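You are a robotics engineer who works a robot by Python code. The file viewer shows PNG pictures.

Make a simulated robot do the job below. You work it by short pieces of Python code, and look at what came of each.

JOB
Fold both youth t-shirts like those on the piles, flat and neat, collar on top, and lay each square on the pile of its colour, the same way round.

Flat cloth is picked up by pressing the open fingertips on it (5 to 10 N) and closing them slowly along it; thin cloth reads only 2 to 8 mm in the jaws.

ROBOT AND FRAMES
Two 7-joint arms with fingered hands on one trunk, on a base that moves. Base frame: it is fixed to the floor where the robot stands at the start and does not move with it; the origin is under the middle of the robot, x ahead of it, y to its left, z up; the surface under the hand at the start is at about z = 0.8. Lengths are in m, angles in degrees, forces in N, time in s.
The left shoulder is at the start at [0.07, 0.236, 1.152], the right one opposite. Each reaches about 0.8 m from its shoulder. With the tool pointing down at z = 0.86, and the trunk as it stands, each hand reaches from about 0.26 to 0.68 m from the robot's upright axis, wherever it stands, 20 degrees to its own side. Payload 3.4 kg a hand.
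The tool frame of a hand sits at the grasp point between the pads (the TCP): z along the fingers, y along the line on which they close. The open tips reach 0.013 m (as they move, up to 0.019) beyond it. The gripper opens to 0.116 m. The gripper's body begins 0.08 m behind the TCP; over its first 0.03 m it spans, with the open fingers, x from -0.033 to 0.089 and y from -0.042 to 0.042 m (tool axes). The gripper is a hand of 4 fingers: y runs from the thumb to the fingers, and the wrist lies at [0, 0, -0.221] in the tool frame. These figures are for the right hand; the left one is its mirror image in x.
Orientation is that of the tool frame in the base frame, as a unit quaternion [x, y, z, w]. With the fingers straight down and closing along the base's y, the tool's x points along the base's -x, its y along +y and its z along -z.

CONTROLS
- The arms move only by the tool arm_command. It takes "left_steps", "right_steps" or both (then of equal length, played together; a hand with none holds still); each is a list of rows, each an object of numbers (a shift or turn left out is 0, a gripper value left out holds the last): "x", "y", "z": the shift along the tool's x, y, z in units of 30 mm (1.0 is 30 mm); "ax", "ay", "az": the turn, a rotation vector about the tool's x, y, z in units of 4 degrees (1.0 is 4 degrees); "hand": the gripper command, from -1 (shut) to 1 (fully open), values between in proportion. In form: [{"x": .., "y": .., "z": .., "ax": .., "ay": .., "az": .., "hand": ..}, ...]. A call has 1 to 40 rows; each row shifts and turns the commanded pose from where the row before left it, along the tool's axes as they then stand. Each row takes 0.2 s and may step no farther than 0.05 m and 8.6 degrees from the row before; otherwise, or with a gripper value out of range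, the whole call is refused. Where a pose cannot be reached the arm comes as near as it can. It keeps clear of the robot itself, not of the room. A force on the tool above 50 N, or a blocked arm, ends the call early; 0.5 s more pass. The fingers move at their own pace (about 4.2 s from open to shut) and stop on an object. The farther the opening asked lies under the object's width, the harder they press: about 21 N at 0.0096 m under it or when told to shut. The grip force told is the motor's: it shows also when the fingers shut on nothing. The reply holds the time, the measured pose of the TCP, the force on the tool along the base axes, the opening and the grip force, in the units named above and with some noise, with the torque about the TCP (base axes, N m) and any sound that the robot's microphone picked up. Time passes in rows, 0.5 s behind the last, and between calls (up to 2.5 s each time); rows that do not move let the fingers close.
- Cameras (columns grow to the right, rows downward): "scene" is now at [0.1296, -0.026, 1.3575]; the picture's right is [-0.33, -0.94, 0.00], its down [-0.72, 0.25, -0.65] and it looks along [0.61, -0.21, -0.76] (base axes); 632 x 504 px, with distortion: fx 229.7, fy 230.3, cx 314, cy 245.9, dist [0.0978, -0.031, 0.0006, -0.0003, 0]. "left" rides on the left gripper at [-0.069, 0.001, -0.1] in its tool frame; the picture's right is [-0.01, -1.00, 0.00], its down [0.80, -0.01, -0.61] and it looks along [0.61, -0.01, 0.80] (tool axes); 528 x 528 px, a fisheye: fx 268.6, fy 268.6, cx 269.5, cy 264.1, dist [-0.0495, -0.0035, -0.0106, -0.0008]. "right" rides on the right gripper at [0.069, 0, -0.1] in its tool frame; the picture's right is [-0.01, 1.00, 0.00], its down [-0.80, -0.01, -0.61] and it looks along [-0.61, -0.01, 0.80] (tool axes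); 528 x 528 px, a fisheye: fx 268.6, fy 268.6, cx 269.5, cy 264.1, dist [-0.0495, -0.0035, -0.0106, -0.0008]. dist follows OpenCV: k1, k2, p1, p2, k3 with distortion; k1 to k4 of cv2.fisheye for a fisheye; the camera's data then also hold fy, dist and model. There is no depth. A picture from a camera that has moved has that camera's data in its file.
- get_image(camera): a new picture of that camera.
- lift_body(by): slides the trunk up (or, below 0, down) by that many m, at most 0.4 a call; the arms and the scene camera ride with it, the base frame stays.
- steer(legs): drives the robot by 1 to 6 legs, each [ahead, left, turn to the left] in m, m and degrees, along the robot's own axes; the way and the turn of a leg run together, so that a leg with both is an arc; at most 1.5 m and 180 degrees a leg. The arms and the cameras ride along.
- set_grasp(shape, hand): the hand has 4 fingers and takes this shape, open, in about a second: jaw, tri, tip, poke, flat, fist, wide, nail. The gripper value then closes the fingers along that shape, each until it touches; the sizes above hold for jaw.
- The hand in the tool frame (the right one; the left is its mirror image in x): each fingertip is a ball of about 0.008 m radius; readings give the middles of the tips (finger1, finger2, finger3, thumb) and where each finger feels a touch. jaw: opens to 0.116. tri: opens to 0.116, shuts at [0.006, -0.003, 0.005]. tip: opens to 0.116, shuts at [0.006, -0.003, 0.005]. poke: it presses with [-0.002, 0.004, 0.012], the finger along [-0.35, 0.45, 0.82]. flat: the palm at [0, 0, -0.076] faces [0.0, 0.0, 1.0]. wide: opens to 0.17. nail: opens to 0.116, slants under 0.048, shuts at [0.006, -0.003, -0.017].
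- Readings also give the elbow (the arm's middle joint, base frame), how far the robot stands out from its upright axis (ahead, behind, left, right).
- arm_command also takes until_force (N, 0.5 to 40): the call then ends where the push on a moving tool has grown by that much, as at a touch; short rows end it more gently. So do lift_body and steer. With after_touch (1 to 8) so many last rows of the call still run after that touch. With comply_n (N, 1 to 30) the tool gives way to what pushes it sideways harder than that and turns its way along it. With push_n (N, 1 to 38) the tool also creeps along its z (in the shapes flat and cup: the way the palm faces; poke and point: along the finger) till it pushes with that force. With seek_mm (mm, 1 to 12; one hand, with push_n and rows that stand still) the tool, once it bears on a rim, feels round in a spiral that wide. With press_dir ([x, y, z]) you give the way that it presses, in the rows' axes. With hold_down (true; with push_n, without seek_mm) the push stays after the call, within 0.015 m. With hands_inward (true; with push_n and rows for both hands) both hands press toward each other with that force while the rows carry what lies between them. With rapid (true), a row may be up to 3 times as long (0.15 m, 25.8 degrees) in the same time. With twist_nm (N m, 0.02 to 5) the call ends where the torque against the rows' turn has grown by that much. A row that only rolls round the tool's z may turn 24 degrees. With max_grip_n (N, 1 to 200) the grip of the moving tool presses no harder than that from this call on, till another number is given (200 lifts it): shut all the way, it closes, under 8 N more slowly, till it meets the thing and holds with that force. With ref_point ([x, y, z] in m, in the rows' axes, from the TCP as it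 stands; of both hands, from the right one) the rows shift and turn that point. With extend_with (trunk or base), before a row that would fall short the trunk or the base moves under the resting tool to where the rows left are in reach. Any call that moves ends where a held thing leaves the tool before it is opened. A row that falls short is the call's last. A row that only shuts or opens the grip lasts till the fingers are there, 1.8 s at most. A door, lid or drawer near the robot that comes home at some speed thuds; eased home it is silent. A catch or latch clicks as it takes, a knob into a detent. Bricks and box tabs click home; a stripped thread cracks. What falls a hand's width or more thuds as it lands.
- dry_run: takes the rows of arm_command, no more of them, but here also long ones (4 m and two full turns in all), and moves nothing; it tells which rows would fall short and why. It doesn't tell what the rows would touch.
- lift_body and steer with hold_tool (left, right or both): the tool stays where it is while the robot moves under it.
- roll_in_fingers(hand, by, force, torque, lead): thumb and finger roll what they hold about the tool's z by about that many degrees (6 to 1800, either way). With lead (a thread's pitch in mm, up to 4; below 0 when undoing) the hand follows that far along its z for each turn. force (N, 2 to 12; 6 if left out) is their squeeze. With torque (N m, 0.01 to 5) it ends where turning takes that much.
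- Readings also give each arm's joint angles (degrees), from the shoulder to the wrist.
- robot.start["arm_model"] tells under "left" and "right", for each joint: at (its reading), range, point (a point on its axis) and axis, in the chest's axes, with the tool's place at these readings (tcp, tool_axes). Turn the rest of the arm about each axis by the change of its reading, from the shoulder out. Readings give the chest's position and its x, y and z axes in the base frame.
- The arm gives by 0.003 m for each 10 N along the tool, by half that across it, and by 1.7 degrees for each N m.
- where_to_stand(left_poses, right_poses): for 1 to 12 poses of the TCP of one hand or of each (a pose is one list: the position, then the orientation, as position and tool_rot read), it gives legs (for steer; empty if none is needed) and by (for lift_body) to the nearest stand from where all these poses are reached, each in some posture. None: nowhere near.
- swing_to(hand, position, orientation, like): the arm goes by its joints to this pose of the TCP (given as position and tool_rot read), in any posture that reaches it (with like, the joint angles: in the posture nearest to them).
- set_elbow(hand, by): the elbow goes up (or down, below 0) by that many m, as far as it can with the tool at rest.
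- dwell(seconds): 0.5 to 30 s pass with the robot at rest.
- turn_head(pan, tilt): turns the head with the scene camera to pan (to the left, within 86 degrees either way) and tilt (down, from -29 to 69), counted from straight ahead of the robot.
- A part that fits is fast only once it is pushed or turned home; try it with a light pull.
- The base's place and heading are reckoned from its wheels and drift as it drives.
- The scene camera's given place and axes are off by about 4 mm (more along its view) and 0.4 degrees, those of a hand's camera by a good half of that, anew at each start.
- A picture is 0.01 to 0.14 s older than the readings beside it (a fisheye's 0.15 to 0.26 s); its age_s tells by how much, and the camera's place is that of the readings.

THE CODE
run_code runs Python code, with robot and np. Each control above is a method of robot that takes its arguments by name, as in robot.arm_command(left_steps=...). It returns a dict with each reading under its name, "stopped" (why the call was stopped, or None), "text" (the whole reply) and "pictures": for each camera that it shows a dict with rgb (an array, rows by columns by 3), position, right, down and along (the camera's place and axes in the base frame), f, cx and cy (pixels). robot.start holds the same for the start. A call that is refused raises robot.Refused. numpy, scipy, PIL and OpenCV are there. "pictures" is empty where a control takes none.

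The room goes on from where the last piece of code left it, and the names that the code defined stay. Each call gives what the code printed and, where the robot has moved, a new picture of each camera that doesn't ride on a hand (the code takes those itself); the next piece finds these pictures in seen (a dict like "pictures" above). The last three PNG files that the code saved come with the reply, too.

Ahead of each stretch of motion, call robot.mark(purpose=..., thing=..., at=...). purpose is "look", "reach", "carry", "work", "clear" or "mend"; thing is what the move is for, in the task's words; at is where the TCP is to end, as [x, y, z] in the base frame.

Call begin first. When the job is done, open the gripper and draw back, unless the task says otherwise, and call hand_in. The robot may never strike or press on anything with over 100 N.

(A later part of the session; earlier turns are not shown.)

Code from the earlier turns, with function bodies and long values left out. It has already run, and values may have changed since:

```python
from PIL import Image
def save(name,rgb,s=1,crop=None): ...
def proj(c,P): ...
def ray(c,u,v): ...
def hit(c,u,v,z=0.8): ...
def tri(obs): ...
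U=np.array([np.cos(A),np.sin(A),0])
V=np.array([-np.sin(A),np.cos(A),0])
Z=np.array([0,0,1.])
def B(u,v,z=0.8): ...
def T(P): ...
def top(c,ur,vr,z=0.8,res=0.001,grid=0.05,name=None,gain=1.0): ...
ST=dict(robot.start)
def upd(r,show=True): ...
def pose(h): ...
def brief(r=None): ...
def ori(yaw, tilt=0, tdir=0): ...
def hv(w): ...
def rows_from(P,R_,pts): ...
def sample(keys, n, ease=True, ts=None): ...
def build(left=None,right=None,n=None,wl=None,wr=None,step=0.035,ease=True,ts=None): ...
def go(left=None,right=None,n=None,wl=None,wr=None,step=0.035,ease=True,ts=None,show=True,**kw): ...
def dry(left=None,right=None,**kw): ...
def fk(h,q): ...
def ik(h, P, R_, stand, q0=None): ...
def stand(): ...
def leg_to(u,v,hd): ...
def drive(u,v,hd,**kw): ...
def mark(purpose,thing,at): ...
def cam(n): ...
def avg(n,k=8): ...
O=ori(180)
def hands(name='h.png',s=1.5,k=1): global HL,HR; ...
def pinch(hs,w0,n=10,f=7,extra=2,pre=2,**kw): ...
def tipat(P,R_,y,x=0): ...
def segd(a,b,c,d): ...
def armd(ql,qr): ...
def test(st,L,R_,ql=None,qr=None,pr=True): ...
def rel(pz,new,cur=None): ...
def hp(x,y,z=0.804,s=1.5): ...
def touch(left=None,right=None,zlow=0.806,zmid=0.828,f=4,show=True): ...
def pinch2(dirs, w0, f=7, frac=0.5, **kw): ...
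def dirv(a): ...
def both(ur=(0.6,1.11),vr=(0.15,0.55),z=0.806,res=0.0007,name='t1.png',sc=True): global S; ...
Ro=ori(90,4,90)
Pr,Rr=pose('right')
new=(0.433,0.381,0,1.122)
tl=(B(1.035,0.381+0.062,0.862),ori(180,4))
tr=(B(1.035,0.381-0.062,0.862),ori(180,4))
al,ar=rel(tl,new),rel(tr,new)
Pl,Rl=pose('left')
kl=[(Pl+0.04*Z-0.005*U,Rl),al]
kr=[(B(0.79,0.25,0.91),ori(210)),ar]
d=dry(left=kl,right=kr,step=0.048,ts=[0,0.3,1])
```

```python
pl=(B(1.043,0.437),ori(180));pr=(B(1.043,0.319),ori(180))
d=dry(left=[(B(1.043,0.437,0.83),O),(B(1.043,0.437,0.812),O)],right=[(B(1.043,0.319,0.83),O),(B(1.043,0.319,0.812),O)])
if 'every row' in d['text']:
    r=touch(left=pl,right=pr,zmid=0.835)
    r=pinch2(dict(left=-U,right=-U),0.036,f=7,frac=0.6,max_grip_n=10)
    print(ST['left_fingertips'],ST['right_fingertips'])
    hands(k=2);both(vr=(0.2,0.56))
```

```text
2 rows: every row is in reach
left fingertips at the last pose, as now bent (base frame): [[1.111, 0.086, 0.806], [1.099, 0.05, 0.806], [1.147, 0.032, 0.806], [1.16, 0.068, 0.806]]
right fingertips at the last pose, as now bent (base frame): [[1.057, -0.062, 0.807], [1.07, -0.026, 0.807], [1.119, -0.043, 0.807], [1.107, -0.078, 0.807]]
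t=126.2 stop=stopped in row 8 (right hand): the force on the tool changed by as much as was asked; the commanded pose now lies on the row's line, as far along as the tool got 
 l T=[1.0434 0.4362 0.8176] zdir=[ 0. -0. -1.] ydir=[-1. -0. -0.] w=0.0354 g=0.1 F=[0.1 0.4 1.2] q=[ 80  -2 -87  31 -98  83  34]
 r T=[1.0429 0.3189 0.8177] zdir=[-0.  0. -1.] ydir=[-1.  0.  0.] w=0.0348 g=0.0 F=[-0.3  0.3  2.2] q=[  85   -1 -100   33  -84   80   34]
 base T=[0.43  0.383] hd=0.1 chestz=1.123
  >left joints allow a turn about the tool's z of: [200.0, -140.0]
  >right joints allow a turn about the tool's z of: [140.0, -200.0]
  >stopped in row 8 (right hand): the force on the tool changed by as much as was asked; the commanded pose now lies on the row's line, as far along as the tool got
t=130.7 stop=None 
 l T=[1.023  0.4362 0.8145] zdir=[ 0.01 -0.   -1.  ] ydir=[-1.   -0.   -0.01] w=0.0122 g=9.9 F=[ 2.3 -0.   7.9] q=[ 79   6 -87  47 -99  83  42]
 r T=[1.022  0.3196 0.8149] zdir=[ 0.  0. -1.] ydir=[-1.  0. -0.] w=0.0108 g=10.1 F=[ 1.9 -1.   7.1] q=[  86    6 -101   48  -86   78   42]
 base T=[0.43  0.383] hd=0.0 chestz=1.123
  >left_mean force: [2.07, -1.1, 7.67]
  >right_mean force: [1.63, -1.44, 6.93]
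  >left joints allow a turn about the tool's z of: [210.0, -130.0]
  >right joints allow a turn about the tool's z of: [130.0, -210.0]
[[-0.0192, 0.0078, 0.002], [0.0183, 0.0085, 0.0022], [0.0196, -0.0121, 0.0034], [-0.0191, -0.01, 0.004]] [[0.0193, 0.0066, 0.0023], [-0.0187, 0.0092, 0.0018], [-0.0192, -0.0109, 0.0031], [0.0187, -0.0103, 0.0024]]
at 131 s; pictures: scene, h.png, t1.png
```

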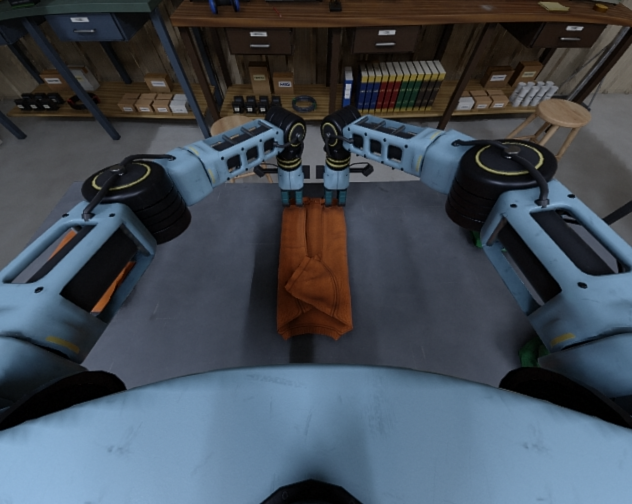

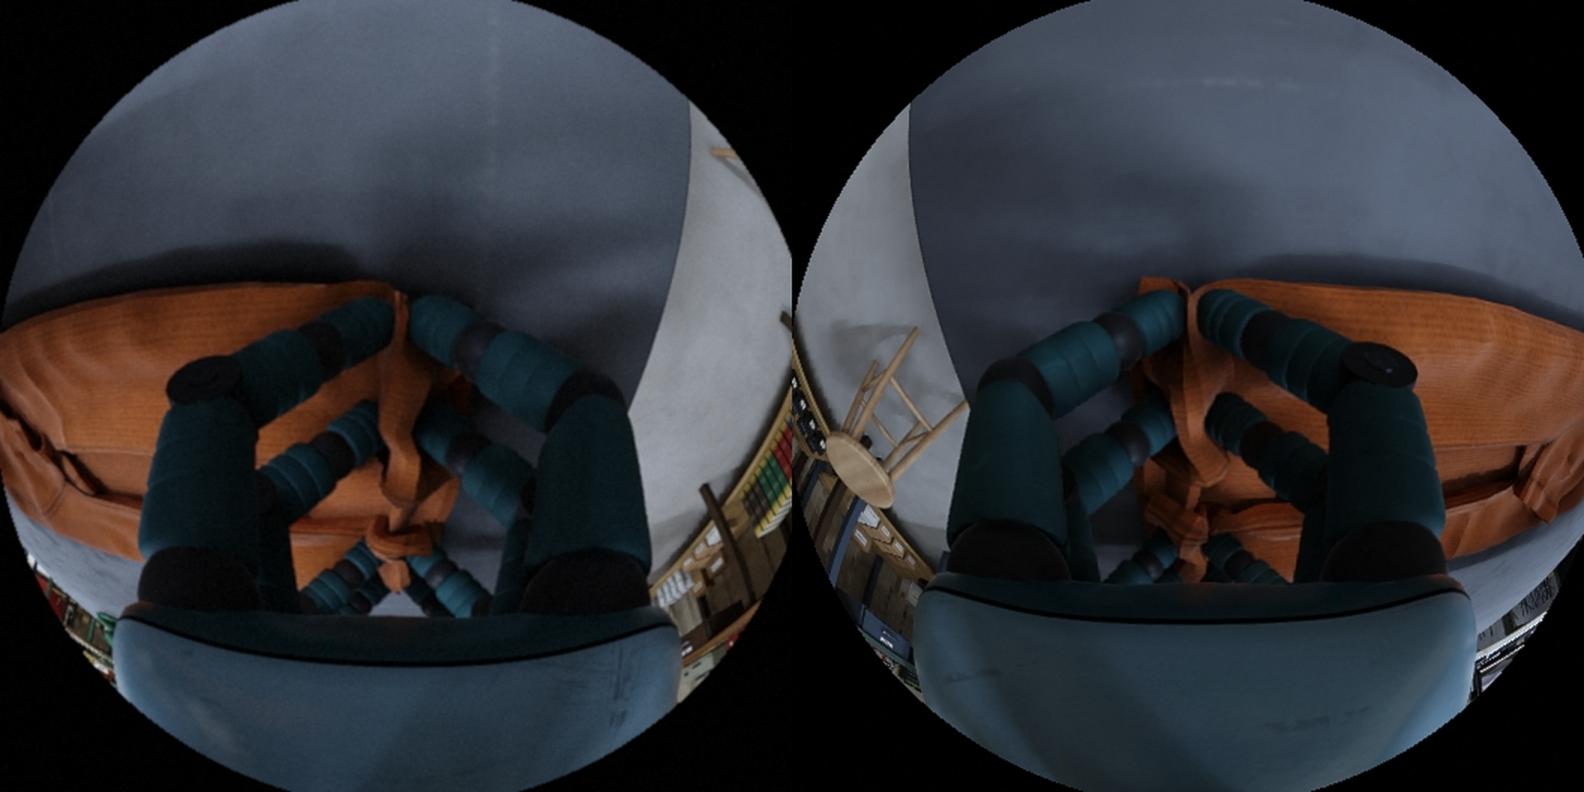

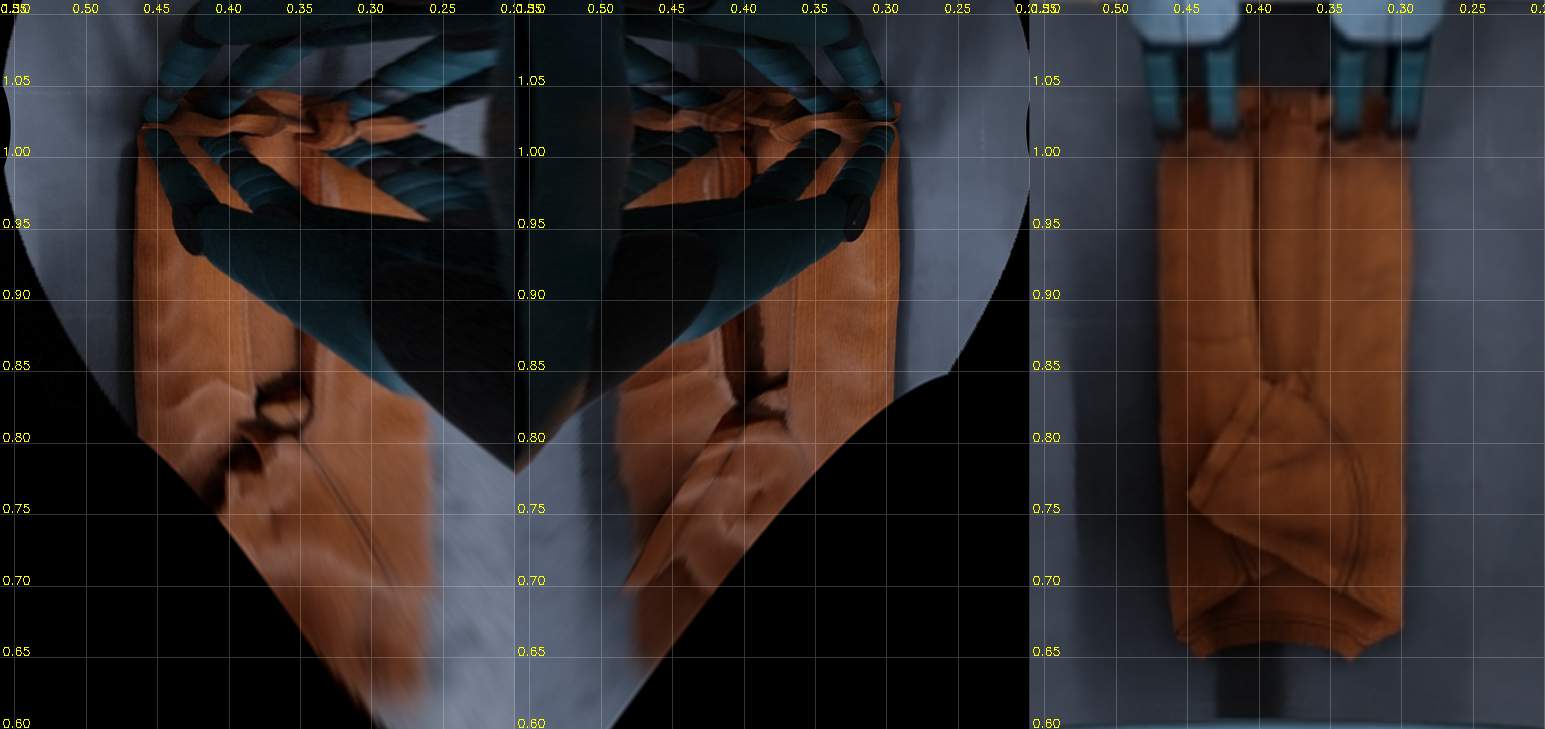

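```python
mark('work','orange t-shirt (fold the hem up to the collar)',B(0.722,0.437,0.842))
ks=[(1.008,0.862),(0.955,0.922),(0.885,0.948)]
go(left=[(B(u,0.437,z),O) for u,z in ks],right=[(B(u,0.319,z),O) for u,z in ks],step=0.022)
hands(k=2)
```

```text
t=134.7 stop=None 
 l T=[0.8845 0.4382 0.9448] zdir=[-0.01  0.   -1.  ] ydir=[-1.    0.    0.01] w=0.0119 g=9.9 F=[ 0.3  0.  -0.3] q=[ 88  26 -80  98 -90  99  72]
 r T=[0.8853 0.3194 0.9454] zdir=[-0.01 -0.   -1.  ] ydir=[-1.   -0.    0.01] w=0.0103 g=9.9 F=[0.5 0.2 0.1] q=[101  28 -95  98 -80  89  70]
 base T=[0.43  0.383] hd=0.0 chestz=1.123
  >left joints allow a turn about the tool's z of: [240.0, -100.0]
  >right joints allow a turn about the tool's z of: [100.0, -240.0]
at 135 s; pictures: scene, h.png
```

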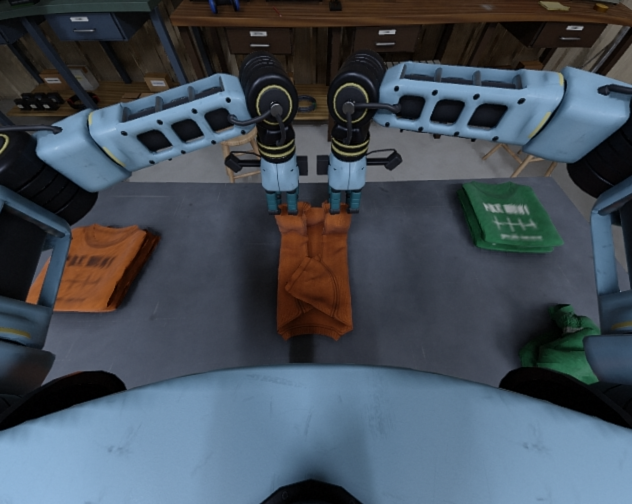

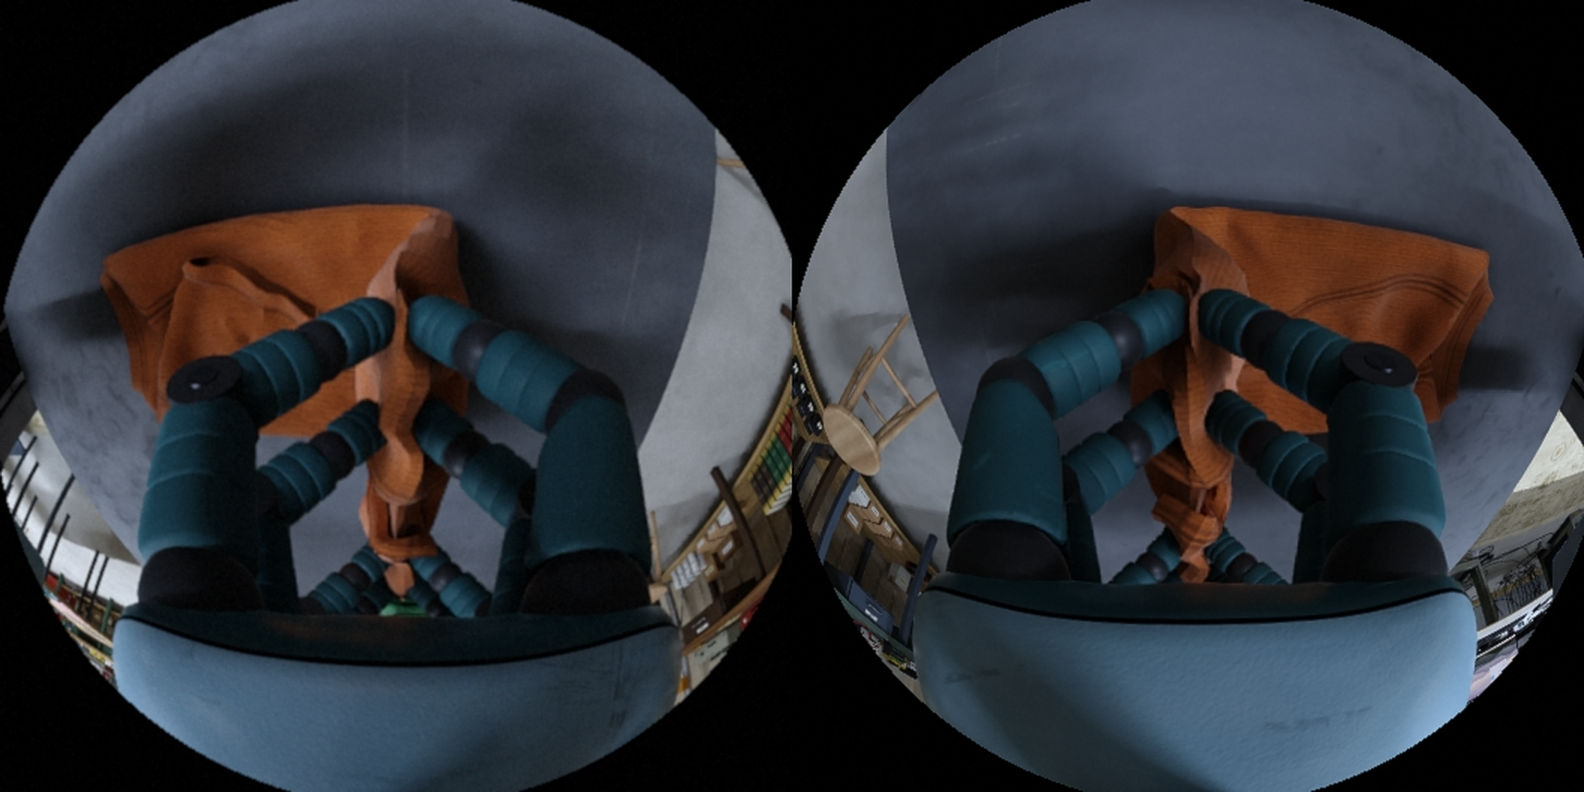

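```python
ks=[(0.80,0.928),(0.74,0.875),(0.722,0.840)]
kl=[(B(u,0.437,z),O) for u,z in ks];kr=[(B(u,0.319,z),O) for u,z in ks]
d=dry(left=kl,right=kr,step=0.022)
if 'every row' in d['text']:
    go(left=kl,right=kr,step=0.022)
    hands(k=2);both(ur=(0.58,0.95),vr=(0.2,0.56),z=0.812)
```

```text
12 rows: every row is in reach
left fingertips at the last pose, as now bent (base frame): [[0.827, 0.188, 0.838], [0.814, 0.152, 0.838], [0.832, 0.145, 0.837], [0.844, 0.181, 0.837]]
right fingertips at the last pose, as now bent (base frame): [[0.774, 0.04, 0.838], [0.785, 0.076, 0.837], [0.803, 0.07, 0.837], [0.79, 0.035, 0.837]]
t=137.7 stop=None 
 l T=[0.7218 0.4375 0.8402] zdir=[-0.  0. -1.] ydir=[-1.  0.  0.] w=0.0119 g=9.9 F=[ 0.  -0.1  0.5] q=[  76   33  -92  132 -105   91  100]
 r T=[0.7218 0.3187 0.8401] zdir=[-0. -0. -1.] ydir=[-1. -0.  0.] w=0.0103 g=10.0 F=[ 0.9 -0.2  1.3] q=[  94   32 -106  133  -97   77  101]
 base T=[0.43  0.383] hd=0.0 chestz=1.123
  >left joints allow a turn about the tool's z of: [270.0, -80.0]
  >right joints allow a turn about the tool's z of: [70.0, -270.0]
at 138 s; pictures: scene, h.png, t1.png
```

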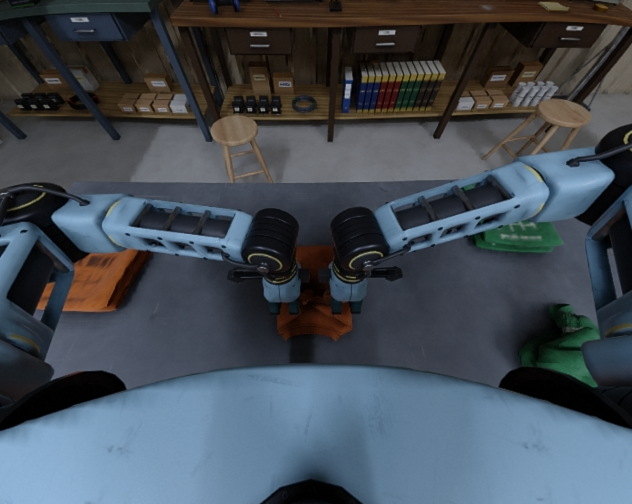

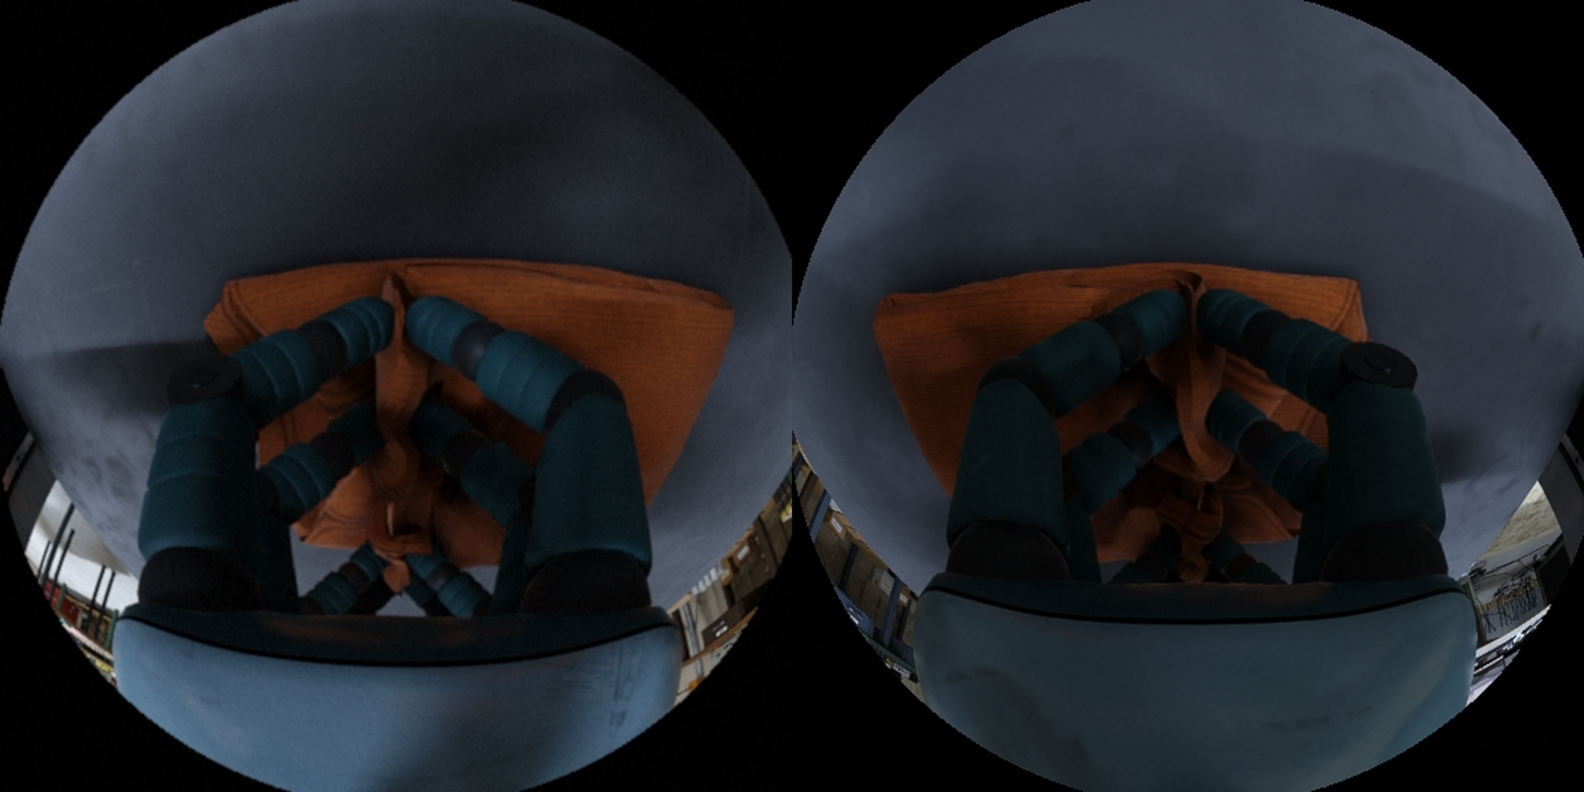

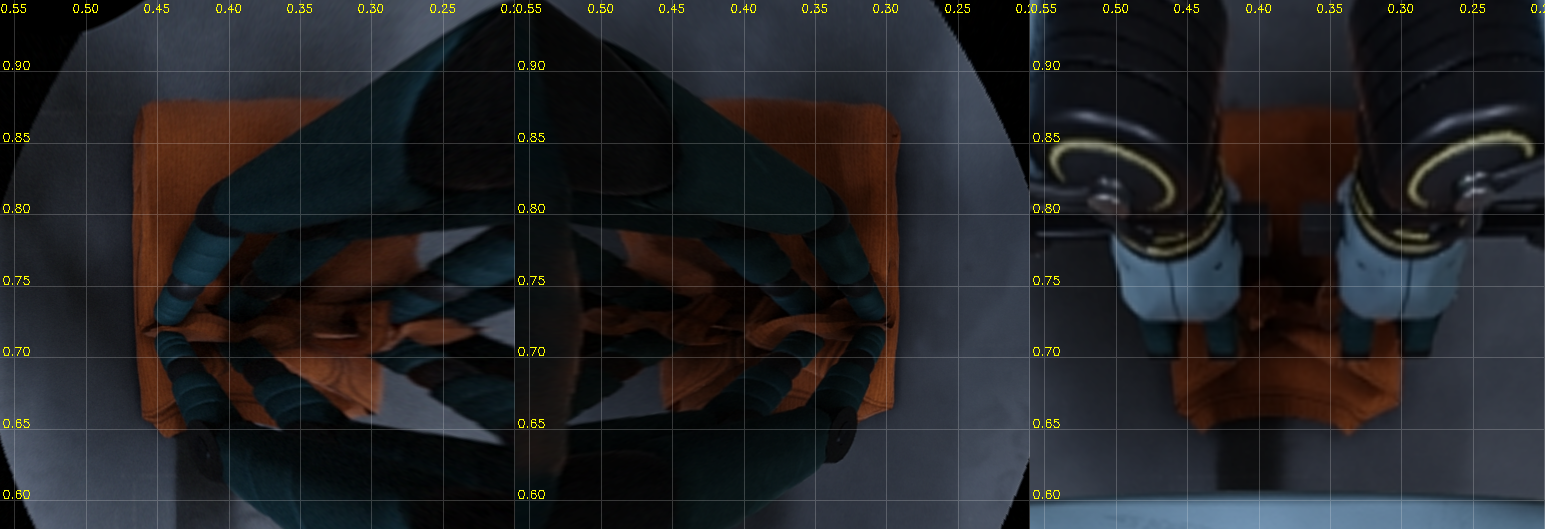

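```python
mark('work','orange t-shirt (let go and stroke the hem flat)',B(0.67,0.437,0.842))
def ks(v): return [tipat(B(0.728,v,0.835),ori(180,4,180),-0.026),tipat(B(0.692,v,0.833),ori(180,10,180),-0.026)]
d=dry(left=ks(0.437),right=ks(0.319),n=11,ts=[0,6,11],ease=False)
if 'every row' in d['text']:
    go(left=ks(0.437),right=ks(0.319),n=11,ts=[0,6,11],ease=False,wl=0.036,wr=0.036)
    hands(k=2);both(ur=(0.58,0.95),vr=(0.2,0.56),z=0.812)
```

```text
11 rows: every row is in reach
left fingertips at the last pose, as now bent (base frame): [[0.775, 0.205, 0.842], [0.761, 0.17, 0.842], [0.78, 0.163, 0.837], [0.792, 0.199, 0.837]]
right fingertips at the last pose, as now bent (base frame): [[0.722, 0.059, 0.841], [0.733, 0.095, 0.841], [0.751, 0.089, 0.837], [0.738, 0.054, 0.837]]
t=140.6 stop=None 
 l T=[0.6679 0.4366 0.8425] zdir=[-0.17 -0.   -0.99] ydir=[-0.99 -0.    0.17] w=0.0354 g=0.0 F=[0.4 0.3 0.1] q=[ 73  32 -90 135 -97  91 103]
 r T=[0.6668 0.3192 0.8423] zdir=[-0.17 -0.   -0.99] ydir=[-0.99  0.    0.17] w=0.0375 g=0.1 F=[ 0.8 -0.4 -0.1] q=[  92   32 -105  136  -89   77  103]
 base T=[0.43  0.383] hd=0.0 chestz=1.122
  >left joints allow a turn about the tool's z of: [270.0, -70.0]
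  >right joints allow a turn about the tool's z of: [70.0, -270.0]
at 141 s; pictures: scene, h.png, t1.png
```

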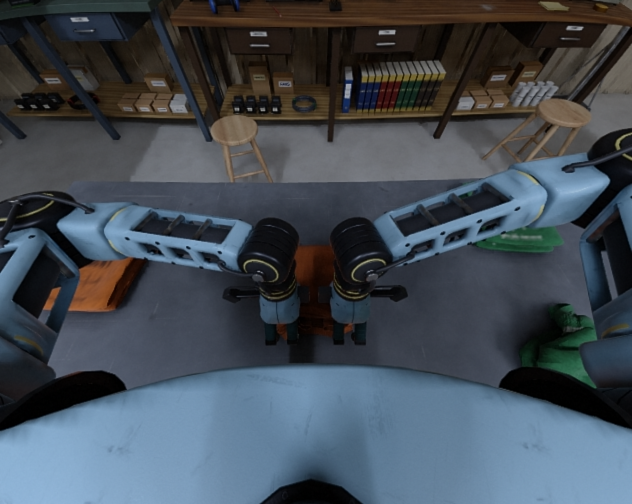

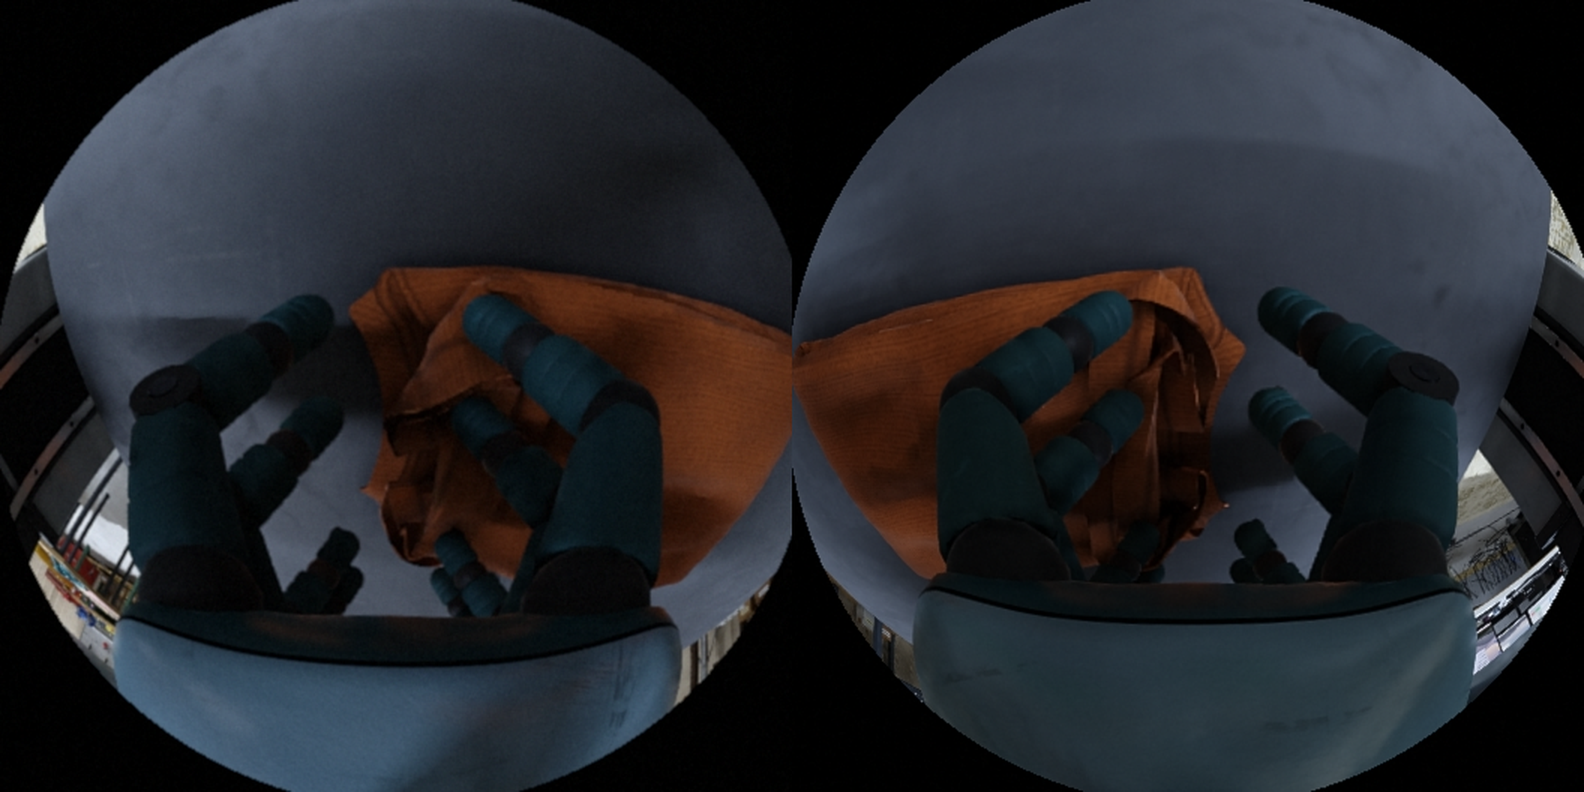

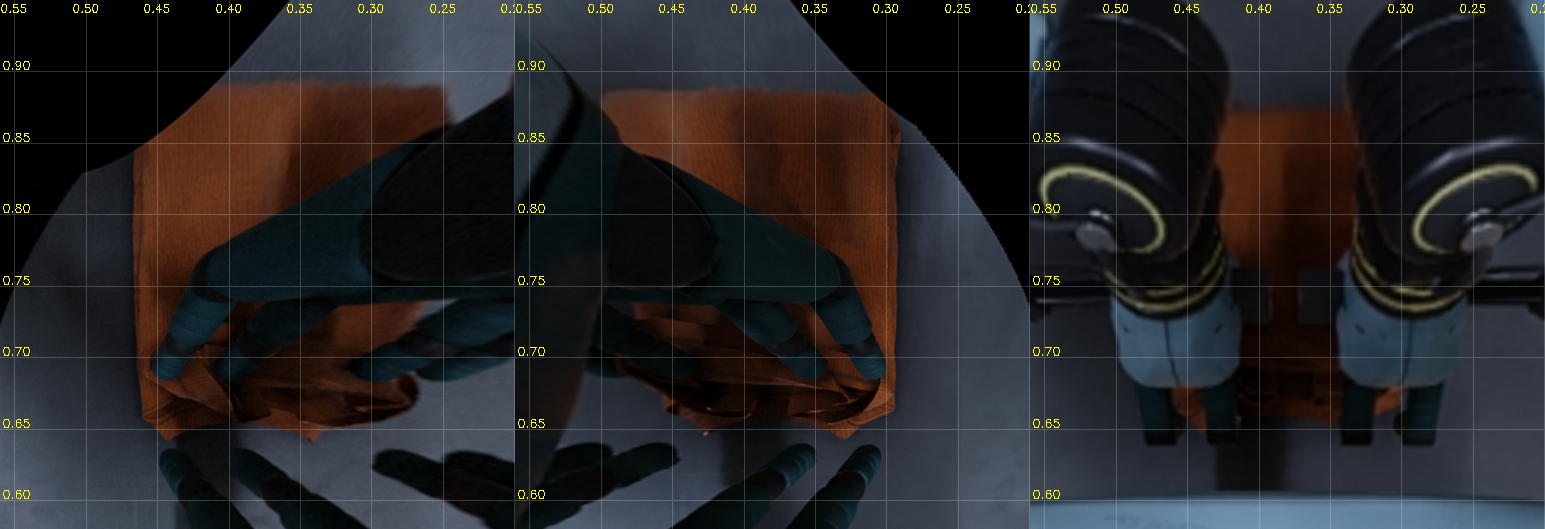

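```python
def ks(v): return [tipat(B(0.668,v,0.829),ori(180,14,180),-0.026)]
go(left=ks(0.437),right=ks(0.319),n=4,ease=False,show=False)
mark('reach','orange t-shirt fold edge',B(0.845,0.437,0.83))
def ks(v): return [(B(0.645,v,0.875),ori(180,14,180)),(B(0.74,v,0.90),ori(180,6,180)),(B(0.835,v,0.89),O)]
d=dry(left=ks(0.44),right=ks(0.318),step=0.04)
go(left=ks(0.44),right=ks(0.318),step=0.04)
hands(k=3);both(ur=(0.58,0.95),vr=(0.2,0.56),z=0.815)
```

```text
9 rows: every row is in reach
left fingertips at the last pose, as now bent (base frame): [[0.917, 0.158, 0.885], [0.904, 0.122, 0.885], [0.953, 0.104, 0.885], [0.965, 0.14, 0.885]]
right fingertips at the last pose, as now bent (base frame): [[0.862, 0.007, 0.886], [0.875, 0.043, 0.885], [0.924, 0.025, 0.886], [0.912, -0.01, 0.886]]
t=144.3 stop=None 
 l T=[0.8346 0.4399 0.8898] zdir=[ 0.  0. -1.] ydir=[-1.  0. -0.] w=0.0354 g=0.0 F=[-0.2  0.2 -0.2] q=[ 82  31 -84 112 -96  95  80]
 r T=[0.8352 0.3177 0.8898] zdir=[-0.  0. -1.] ydir=[-1. -0.  0.] w=0.0375 g=0.1 F=[-0.5  0.   0. ] q=[ 97  32 -99 112 -86  82  79]
 base T=[0.43  0.383] hd=0.0 chestz=1.123
  >left joints allow a turn about the tool's z of: [250.0, -90.0]
  >right joints allow a turn about the tool's z of: [90.0, -250.0]
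at 144 s; pictures: scene, h.png, t1.png
```

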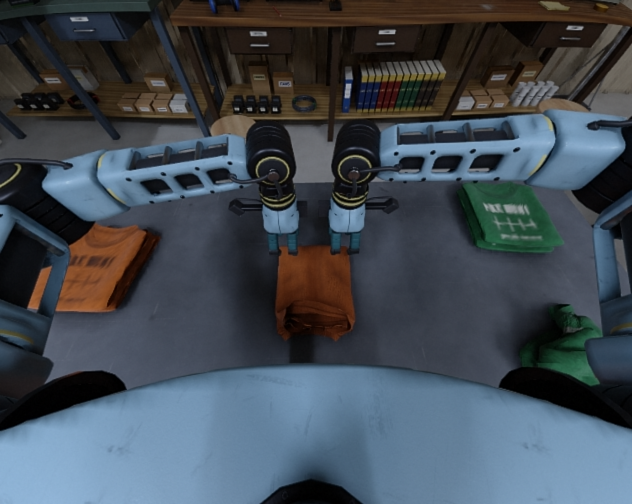

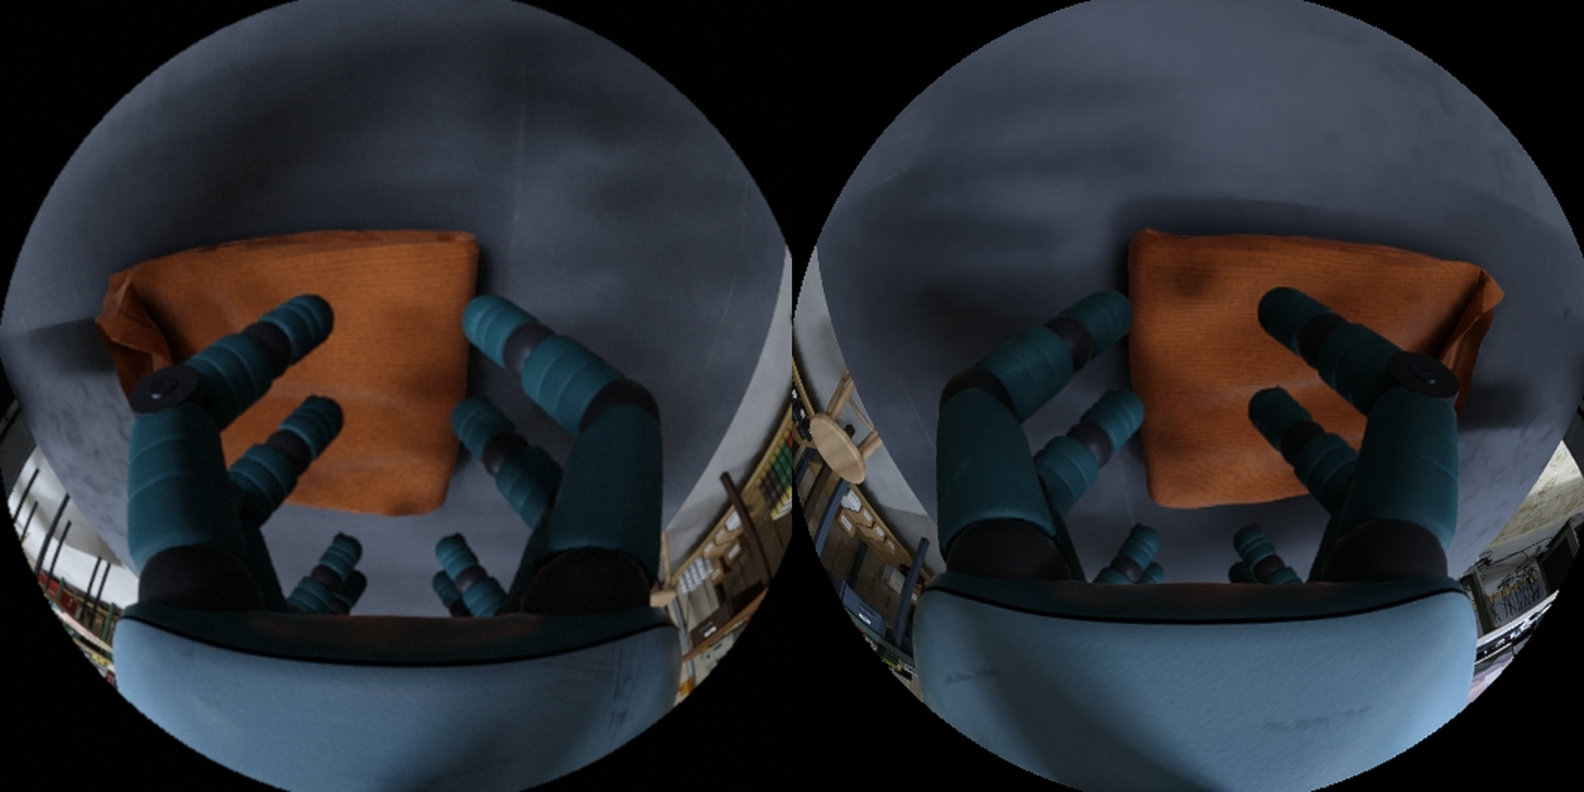

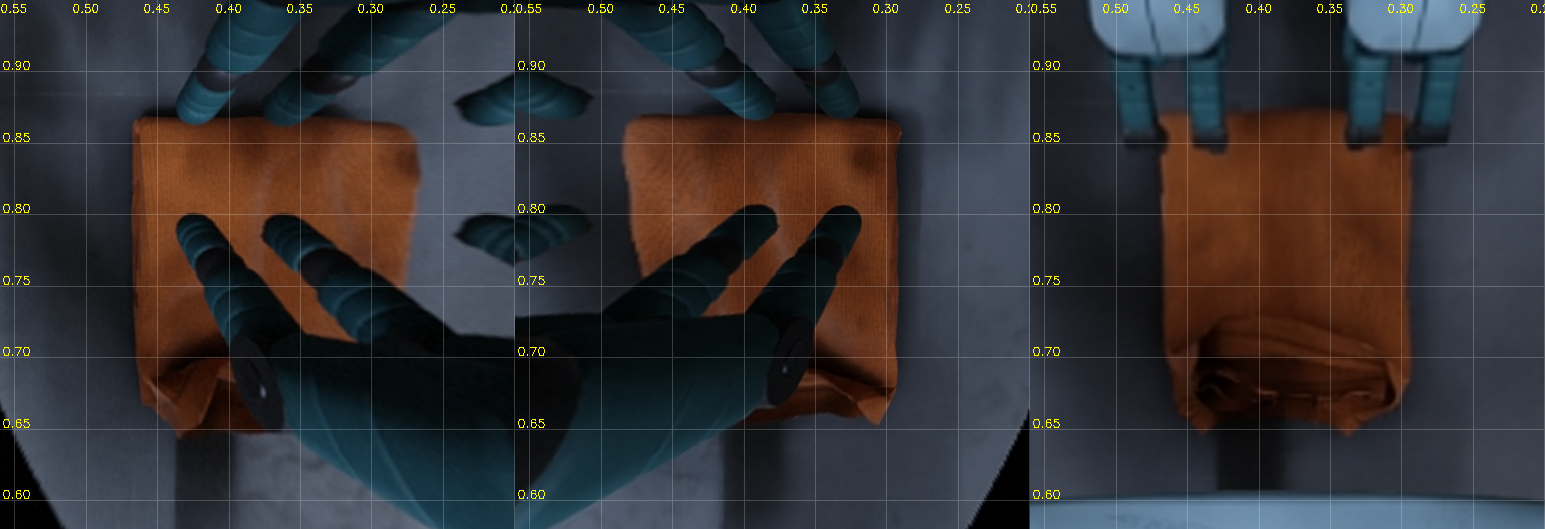

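```python
S=avg('scene',12);hands(k=8)
a=np.asarray(Image.fromarray(S['rgb']).crop((265,275,365,350)).resize((800,600),Image.BICUBIC))
b=np.asarray(Image.fromarray(HL['rgb']).crop((50,150,150,300)).resize((400,600),Image.BICUBIC))
c=np.asarray(Image.fromarray(HR['rgb']).crop((390,150,490,300)).resize((400,600),Image.BICUBIC))
def gam(x,g=0.6): return (255*(np.asarray(x)/255.)**g).astype(np.uint8)
Image.fromarray(gam(np.hstack([a,b,c]))).save('a.png')
```

```text
at 144 s; pictures: h.png, a.png
```

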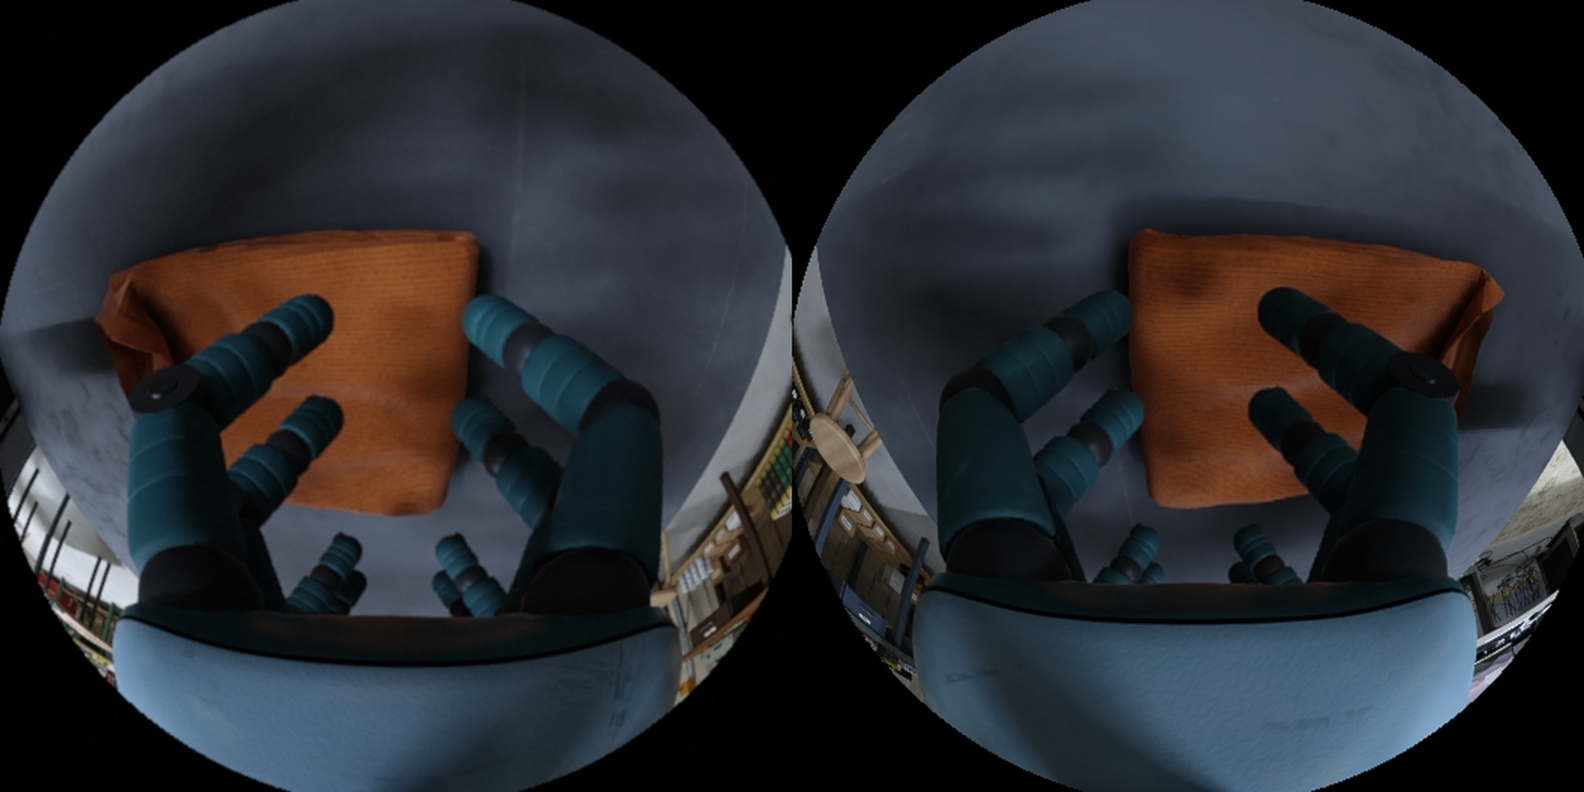

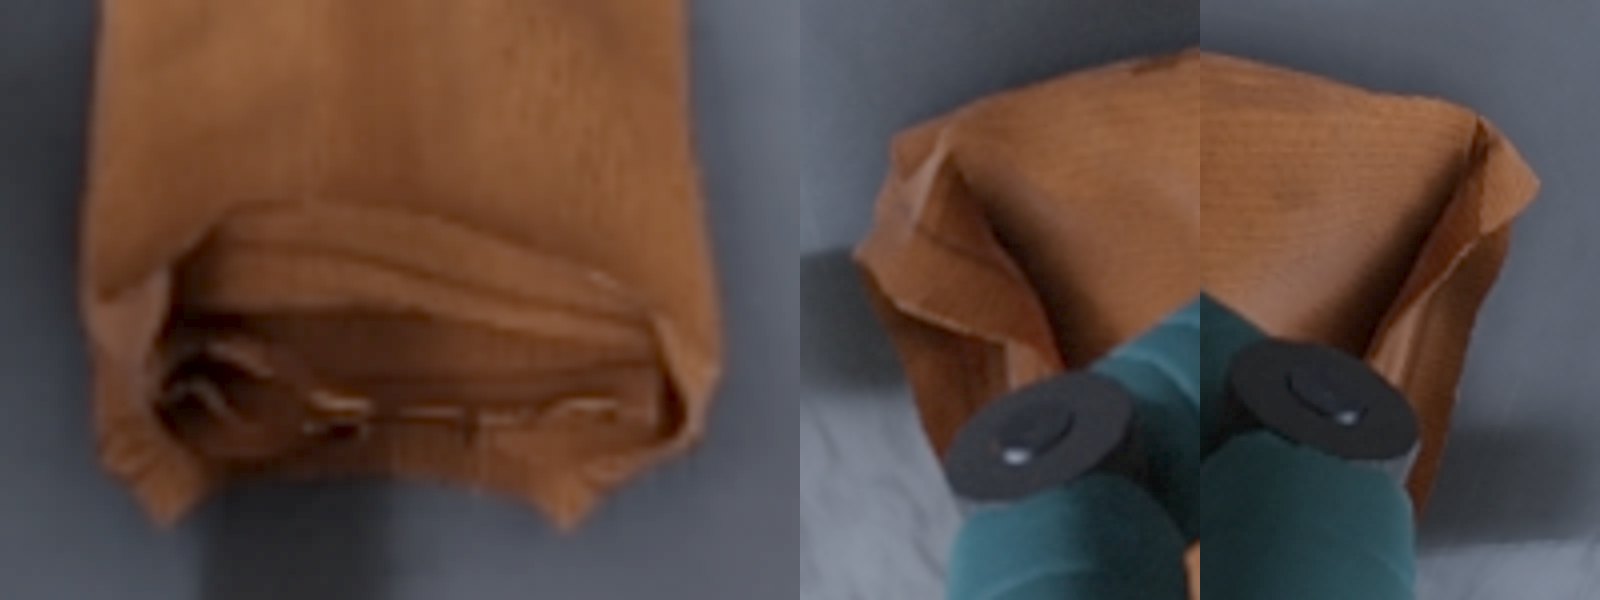

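```python
mark('mend','orange t-shirt hem (stroke the curl flat)',B(0.64,0.437,0.838))
def ks(v): return [tipat(B(0.775,v,0.85),ori(180,14,180),-0.026),tipat(B(0.745,v,0.832),ori(180,20,180),-0.026),tipat(B(0.70,v,0.829),ori(180,20,180),-0.026),tipat(B(0.662,v,0.825),ori(180,20,180),-0.026)]
ts=[0,5,8,13,18]
d=dry(left=ks(0.437),right=ks(0.322),n=18,ts=ts,ease=False)
if 'every row' in d['text']:
    go(left=ks(0.437),right=ks(0.322),n=18,ts=ts,ease=False)
    hands(k=2)
```

```text
18 rows: every row is in reach
left fingertips at the last pose, as now bent (base frame): [[0.732, 0.221, 0.843], [0.719, 0.185, 0.843], [0.765, 0.169, 0.825], [0.778, 0.204, 0.825]]
right fingertips at the last pose, as now bent (base frame): [[0.68, 0.078, 0.843], [0.693, 0.114, 0.842], [0.739, 0.097, 0.826], [0.726, 0.062, 0.826]]
t=148.4 stop=None 
 l T=[0.6394 0.437  0.8386] zdir=[-0.34  0.   -0.94] ydir=[-0.94 -0.    0.34] w=0.0354 g=0.2 F=[0.2 0.9 0.5] q=[ 70  33 -90 133 -90  90 100]
 r T=[0.6392 0.3228 0.8385] zdir=[-0.34  0.   -0.94] ydir=[-0.94  0.    0.34] w=0.0375 g=0.1 F=[-0.  -0.8  0.6] q=[  88   32 -104  133  -83   76   99]
 base T=[0.43  0.383] hd=0.0 chestz=1.124
  >left joints allow a turn about the tool's z of: [270.0, -70.0]
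  >right joints allow a turn about the tool's z of: [70.0, -270.0]
at 148 s; pictures: scene, h.png
```

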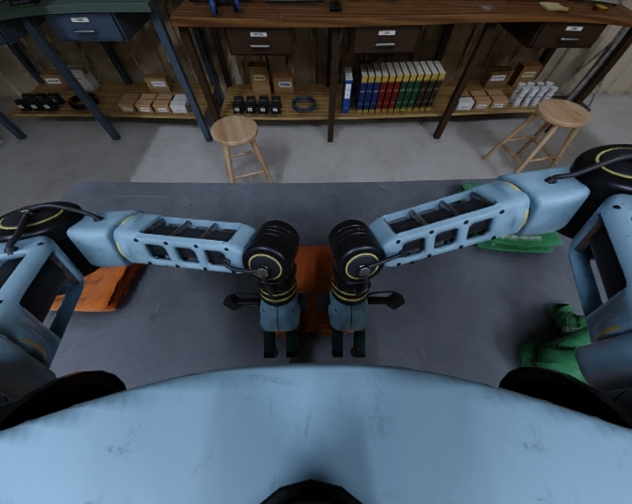

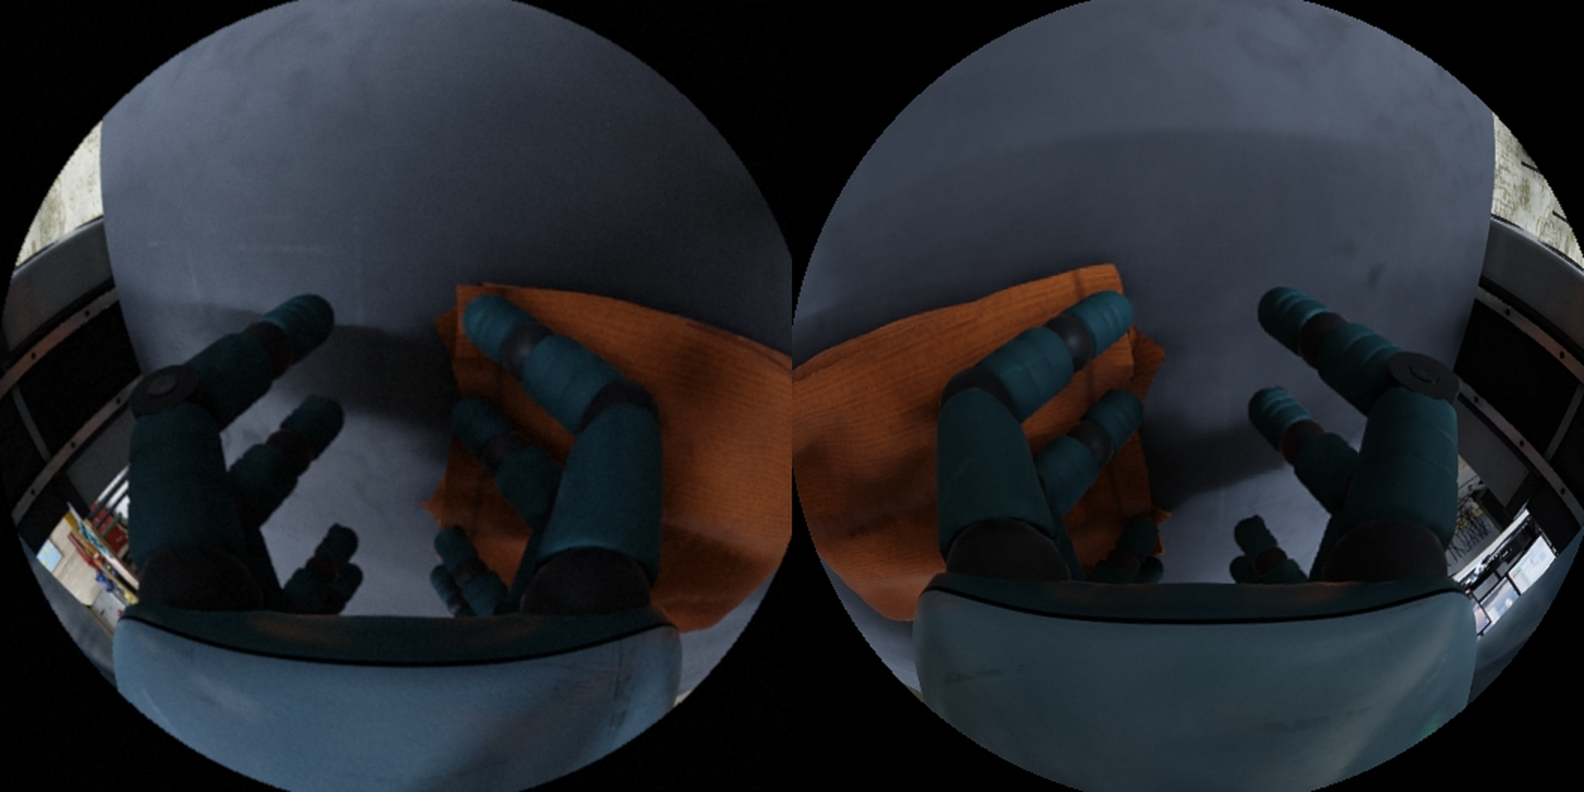

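```python
mark('reach','orange t-shirt fold edge',B(0.85,0.437,0.83))
def ks(v): return [(B(0.645,v,0.87),ori(180,17,180)),(B(0.74,v,0.895),ori(180,7,180)),(B(0.845,v,0.885),O)]
go(left=ks(0.438),right=ks(0.32),step=0.04)
hands(k=3);both(ur=(0.58,0.95),vr=(0.2,0.56),z=0.815)
S=avg('scene',12)
a=np.asarray(Image.fromarray(S['rgb']).crop((255,235,375,350)).resize((840,805),Image.BICUBIC))
Image.fromarray(gam(a)).save('a.png')
```

```text
t=150.8 stop=None 
 l T=[0.8455 0.4381 0.8843] zdir=[-0. -0. -1.] ydir=[-1. -0.  0.] w=0.0354 g=0.1 F=[-0.4  0.2 -0.1] q=[ 81  30 -83 109 -97  94  78]
 r T=[0.8449 0.3197 0.8849] zdir=[-0. -0. -1.] ydir=[-1.  0.  0.] w=0.0375 g=0.1 F=[ 0.  -0.1  0.1] q=[  97   30 -100  109  -86   82   78]
 base T=[0.43  0.383] hd=0.0 chestz=1.122
  >left joints allow a turn about the tool's z of: [250.0, -90.0]
  >right joints allow a turn about the tool's z of: [90.0, -250.0]
at 151 s; pictures: scene, h.png, t1.png, a.png
```

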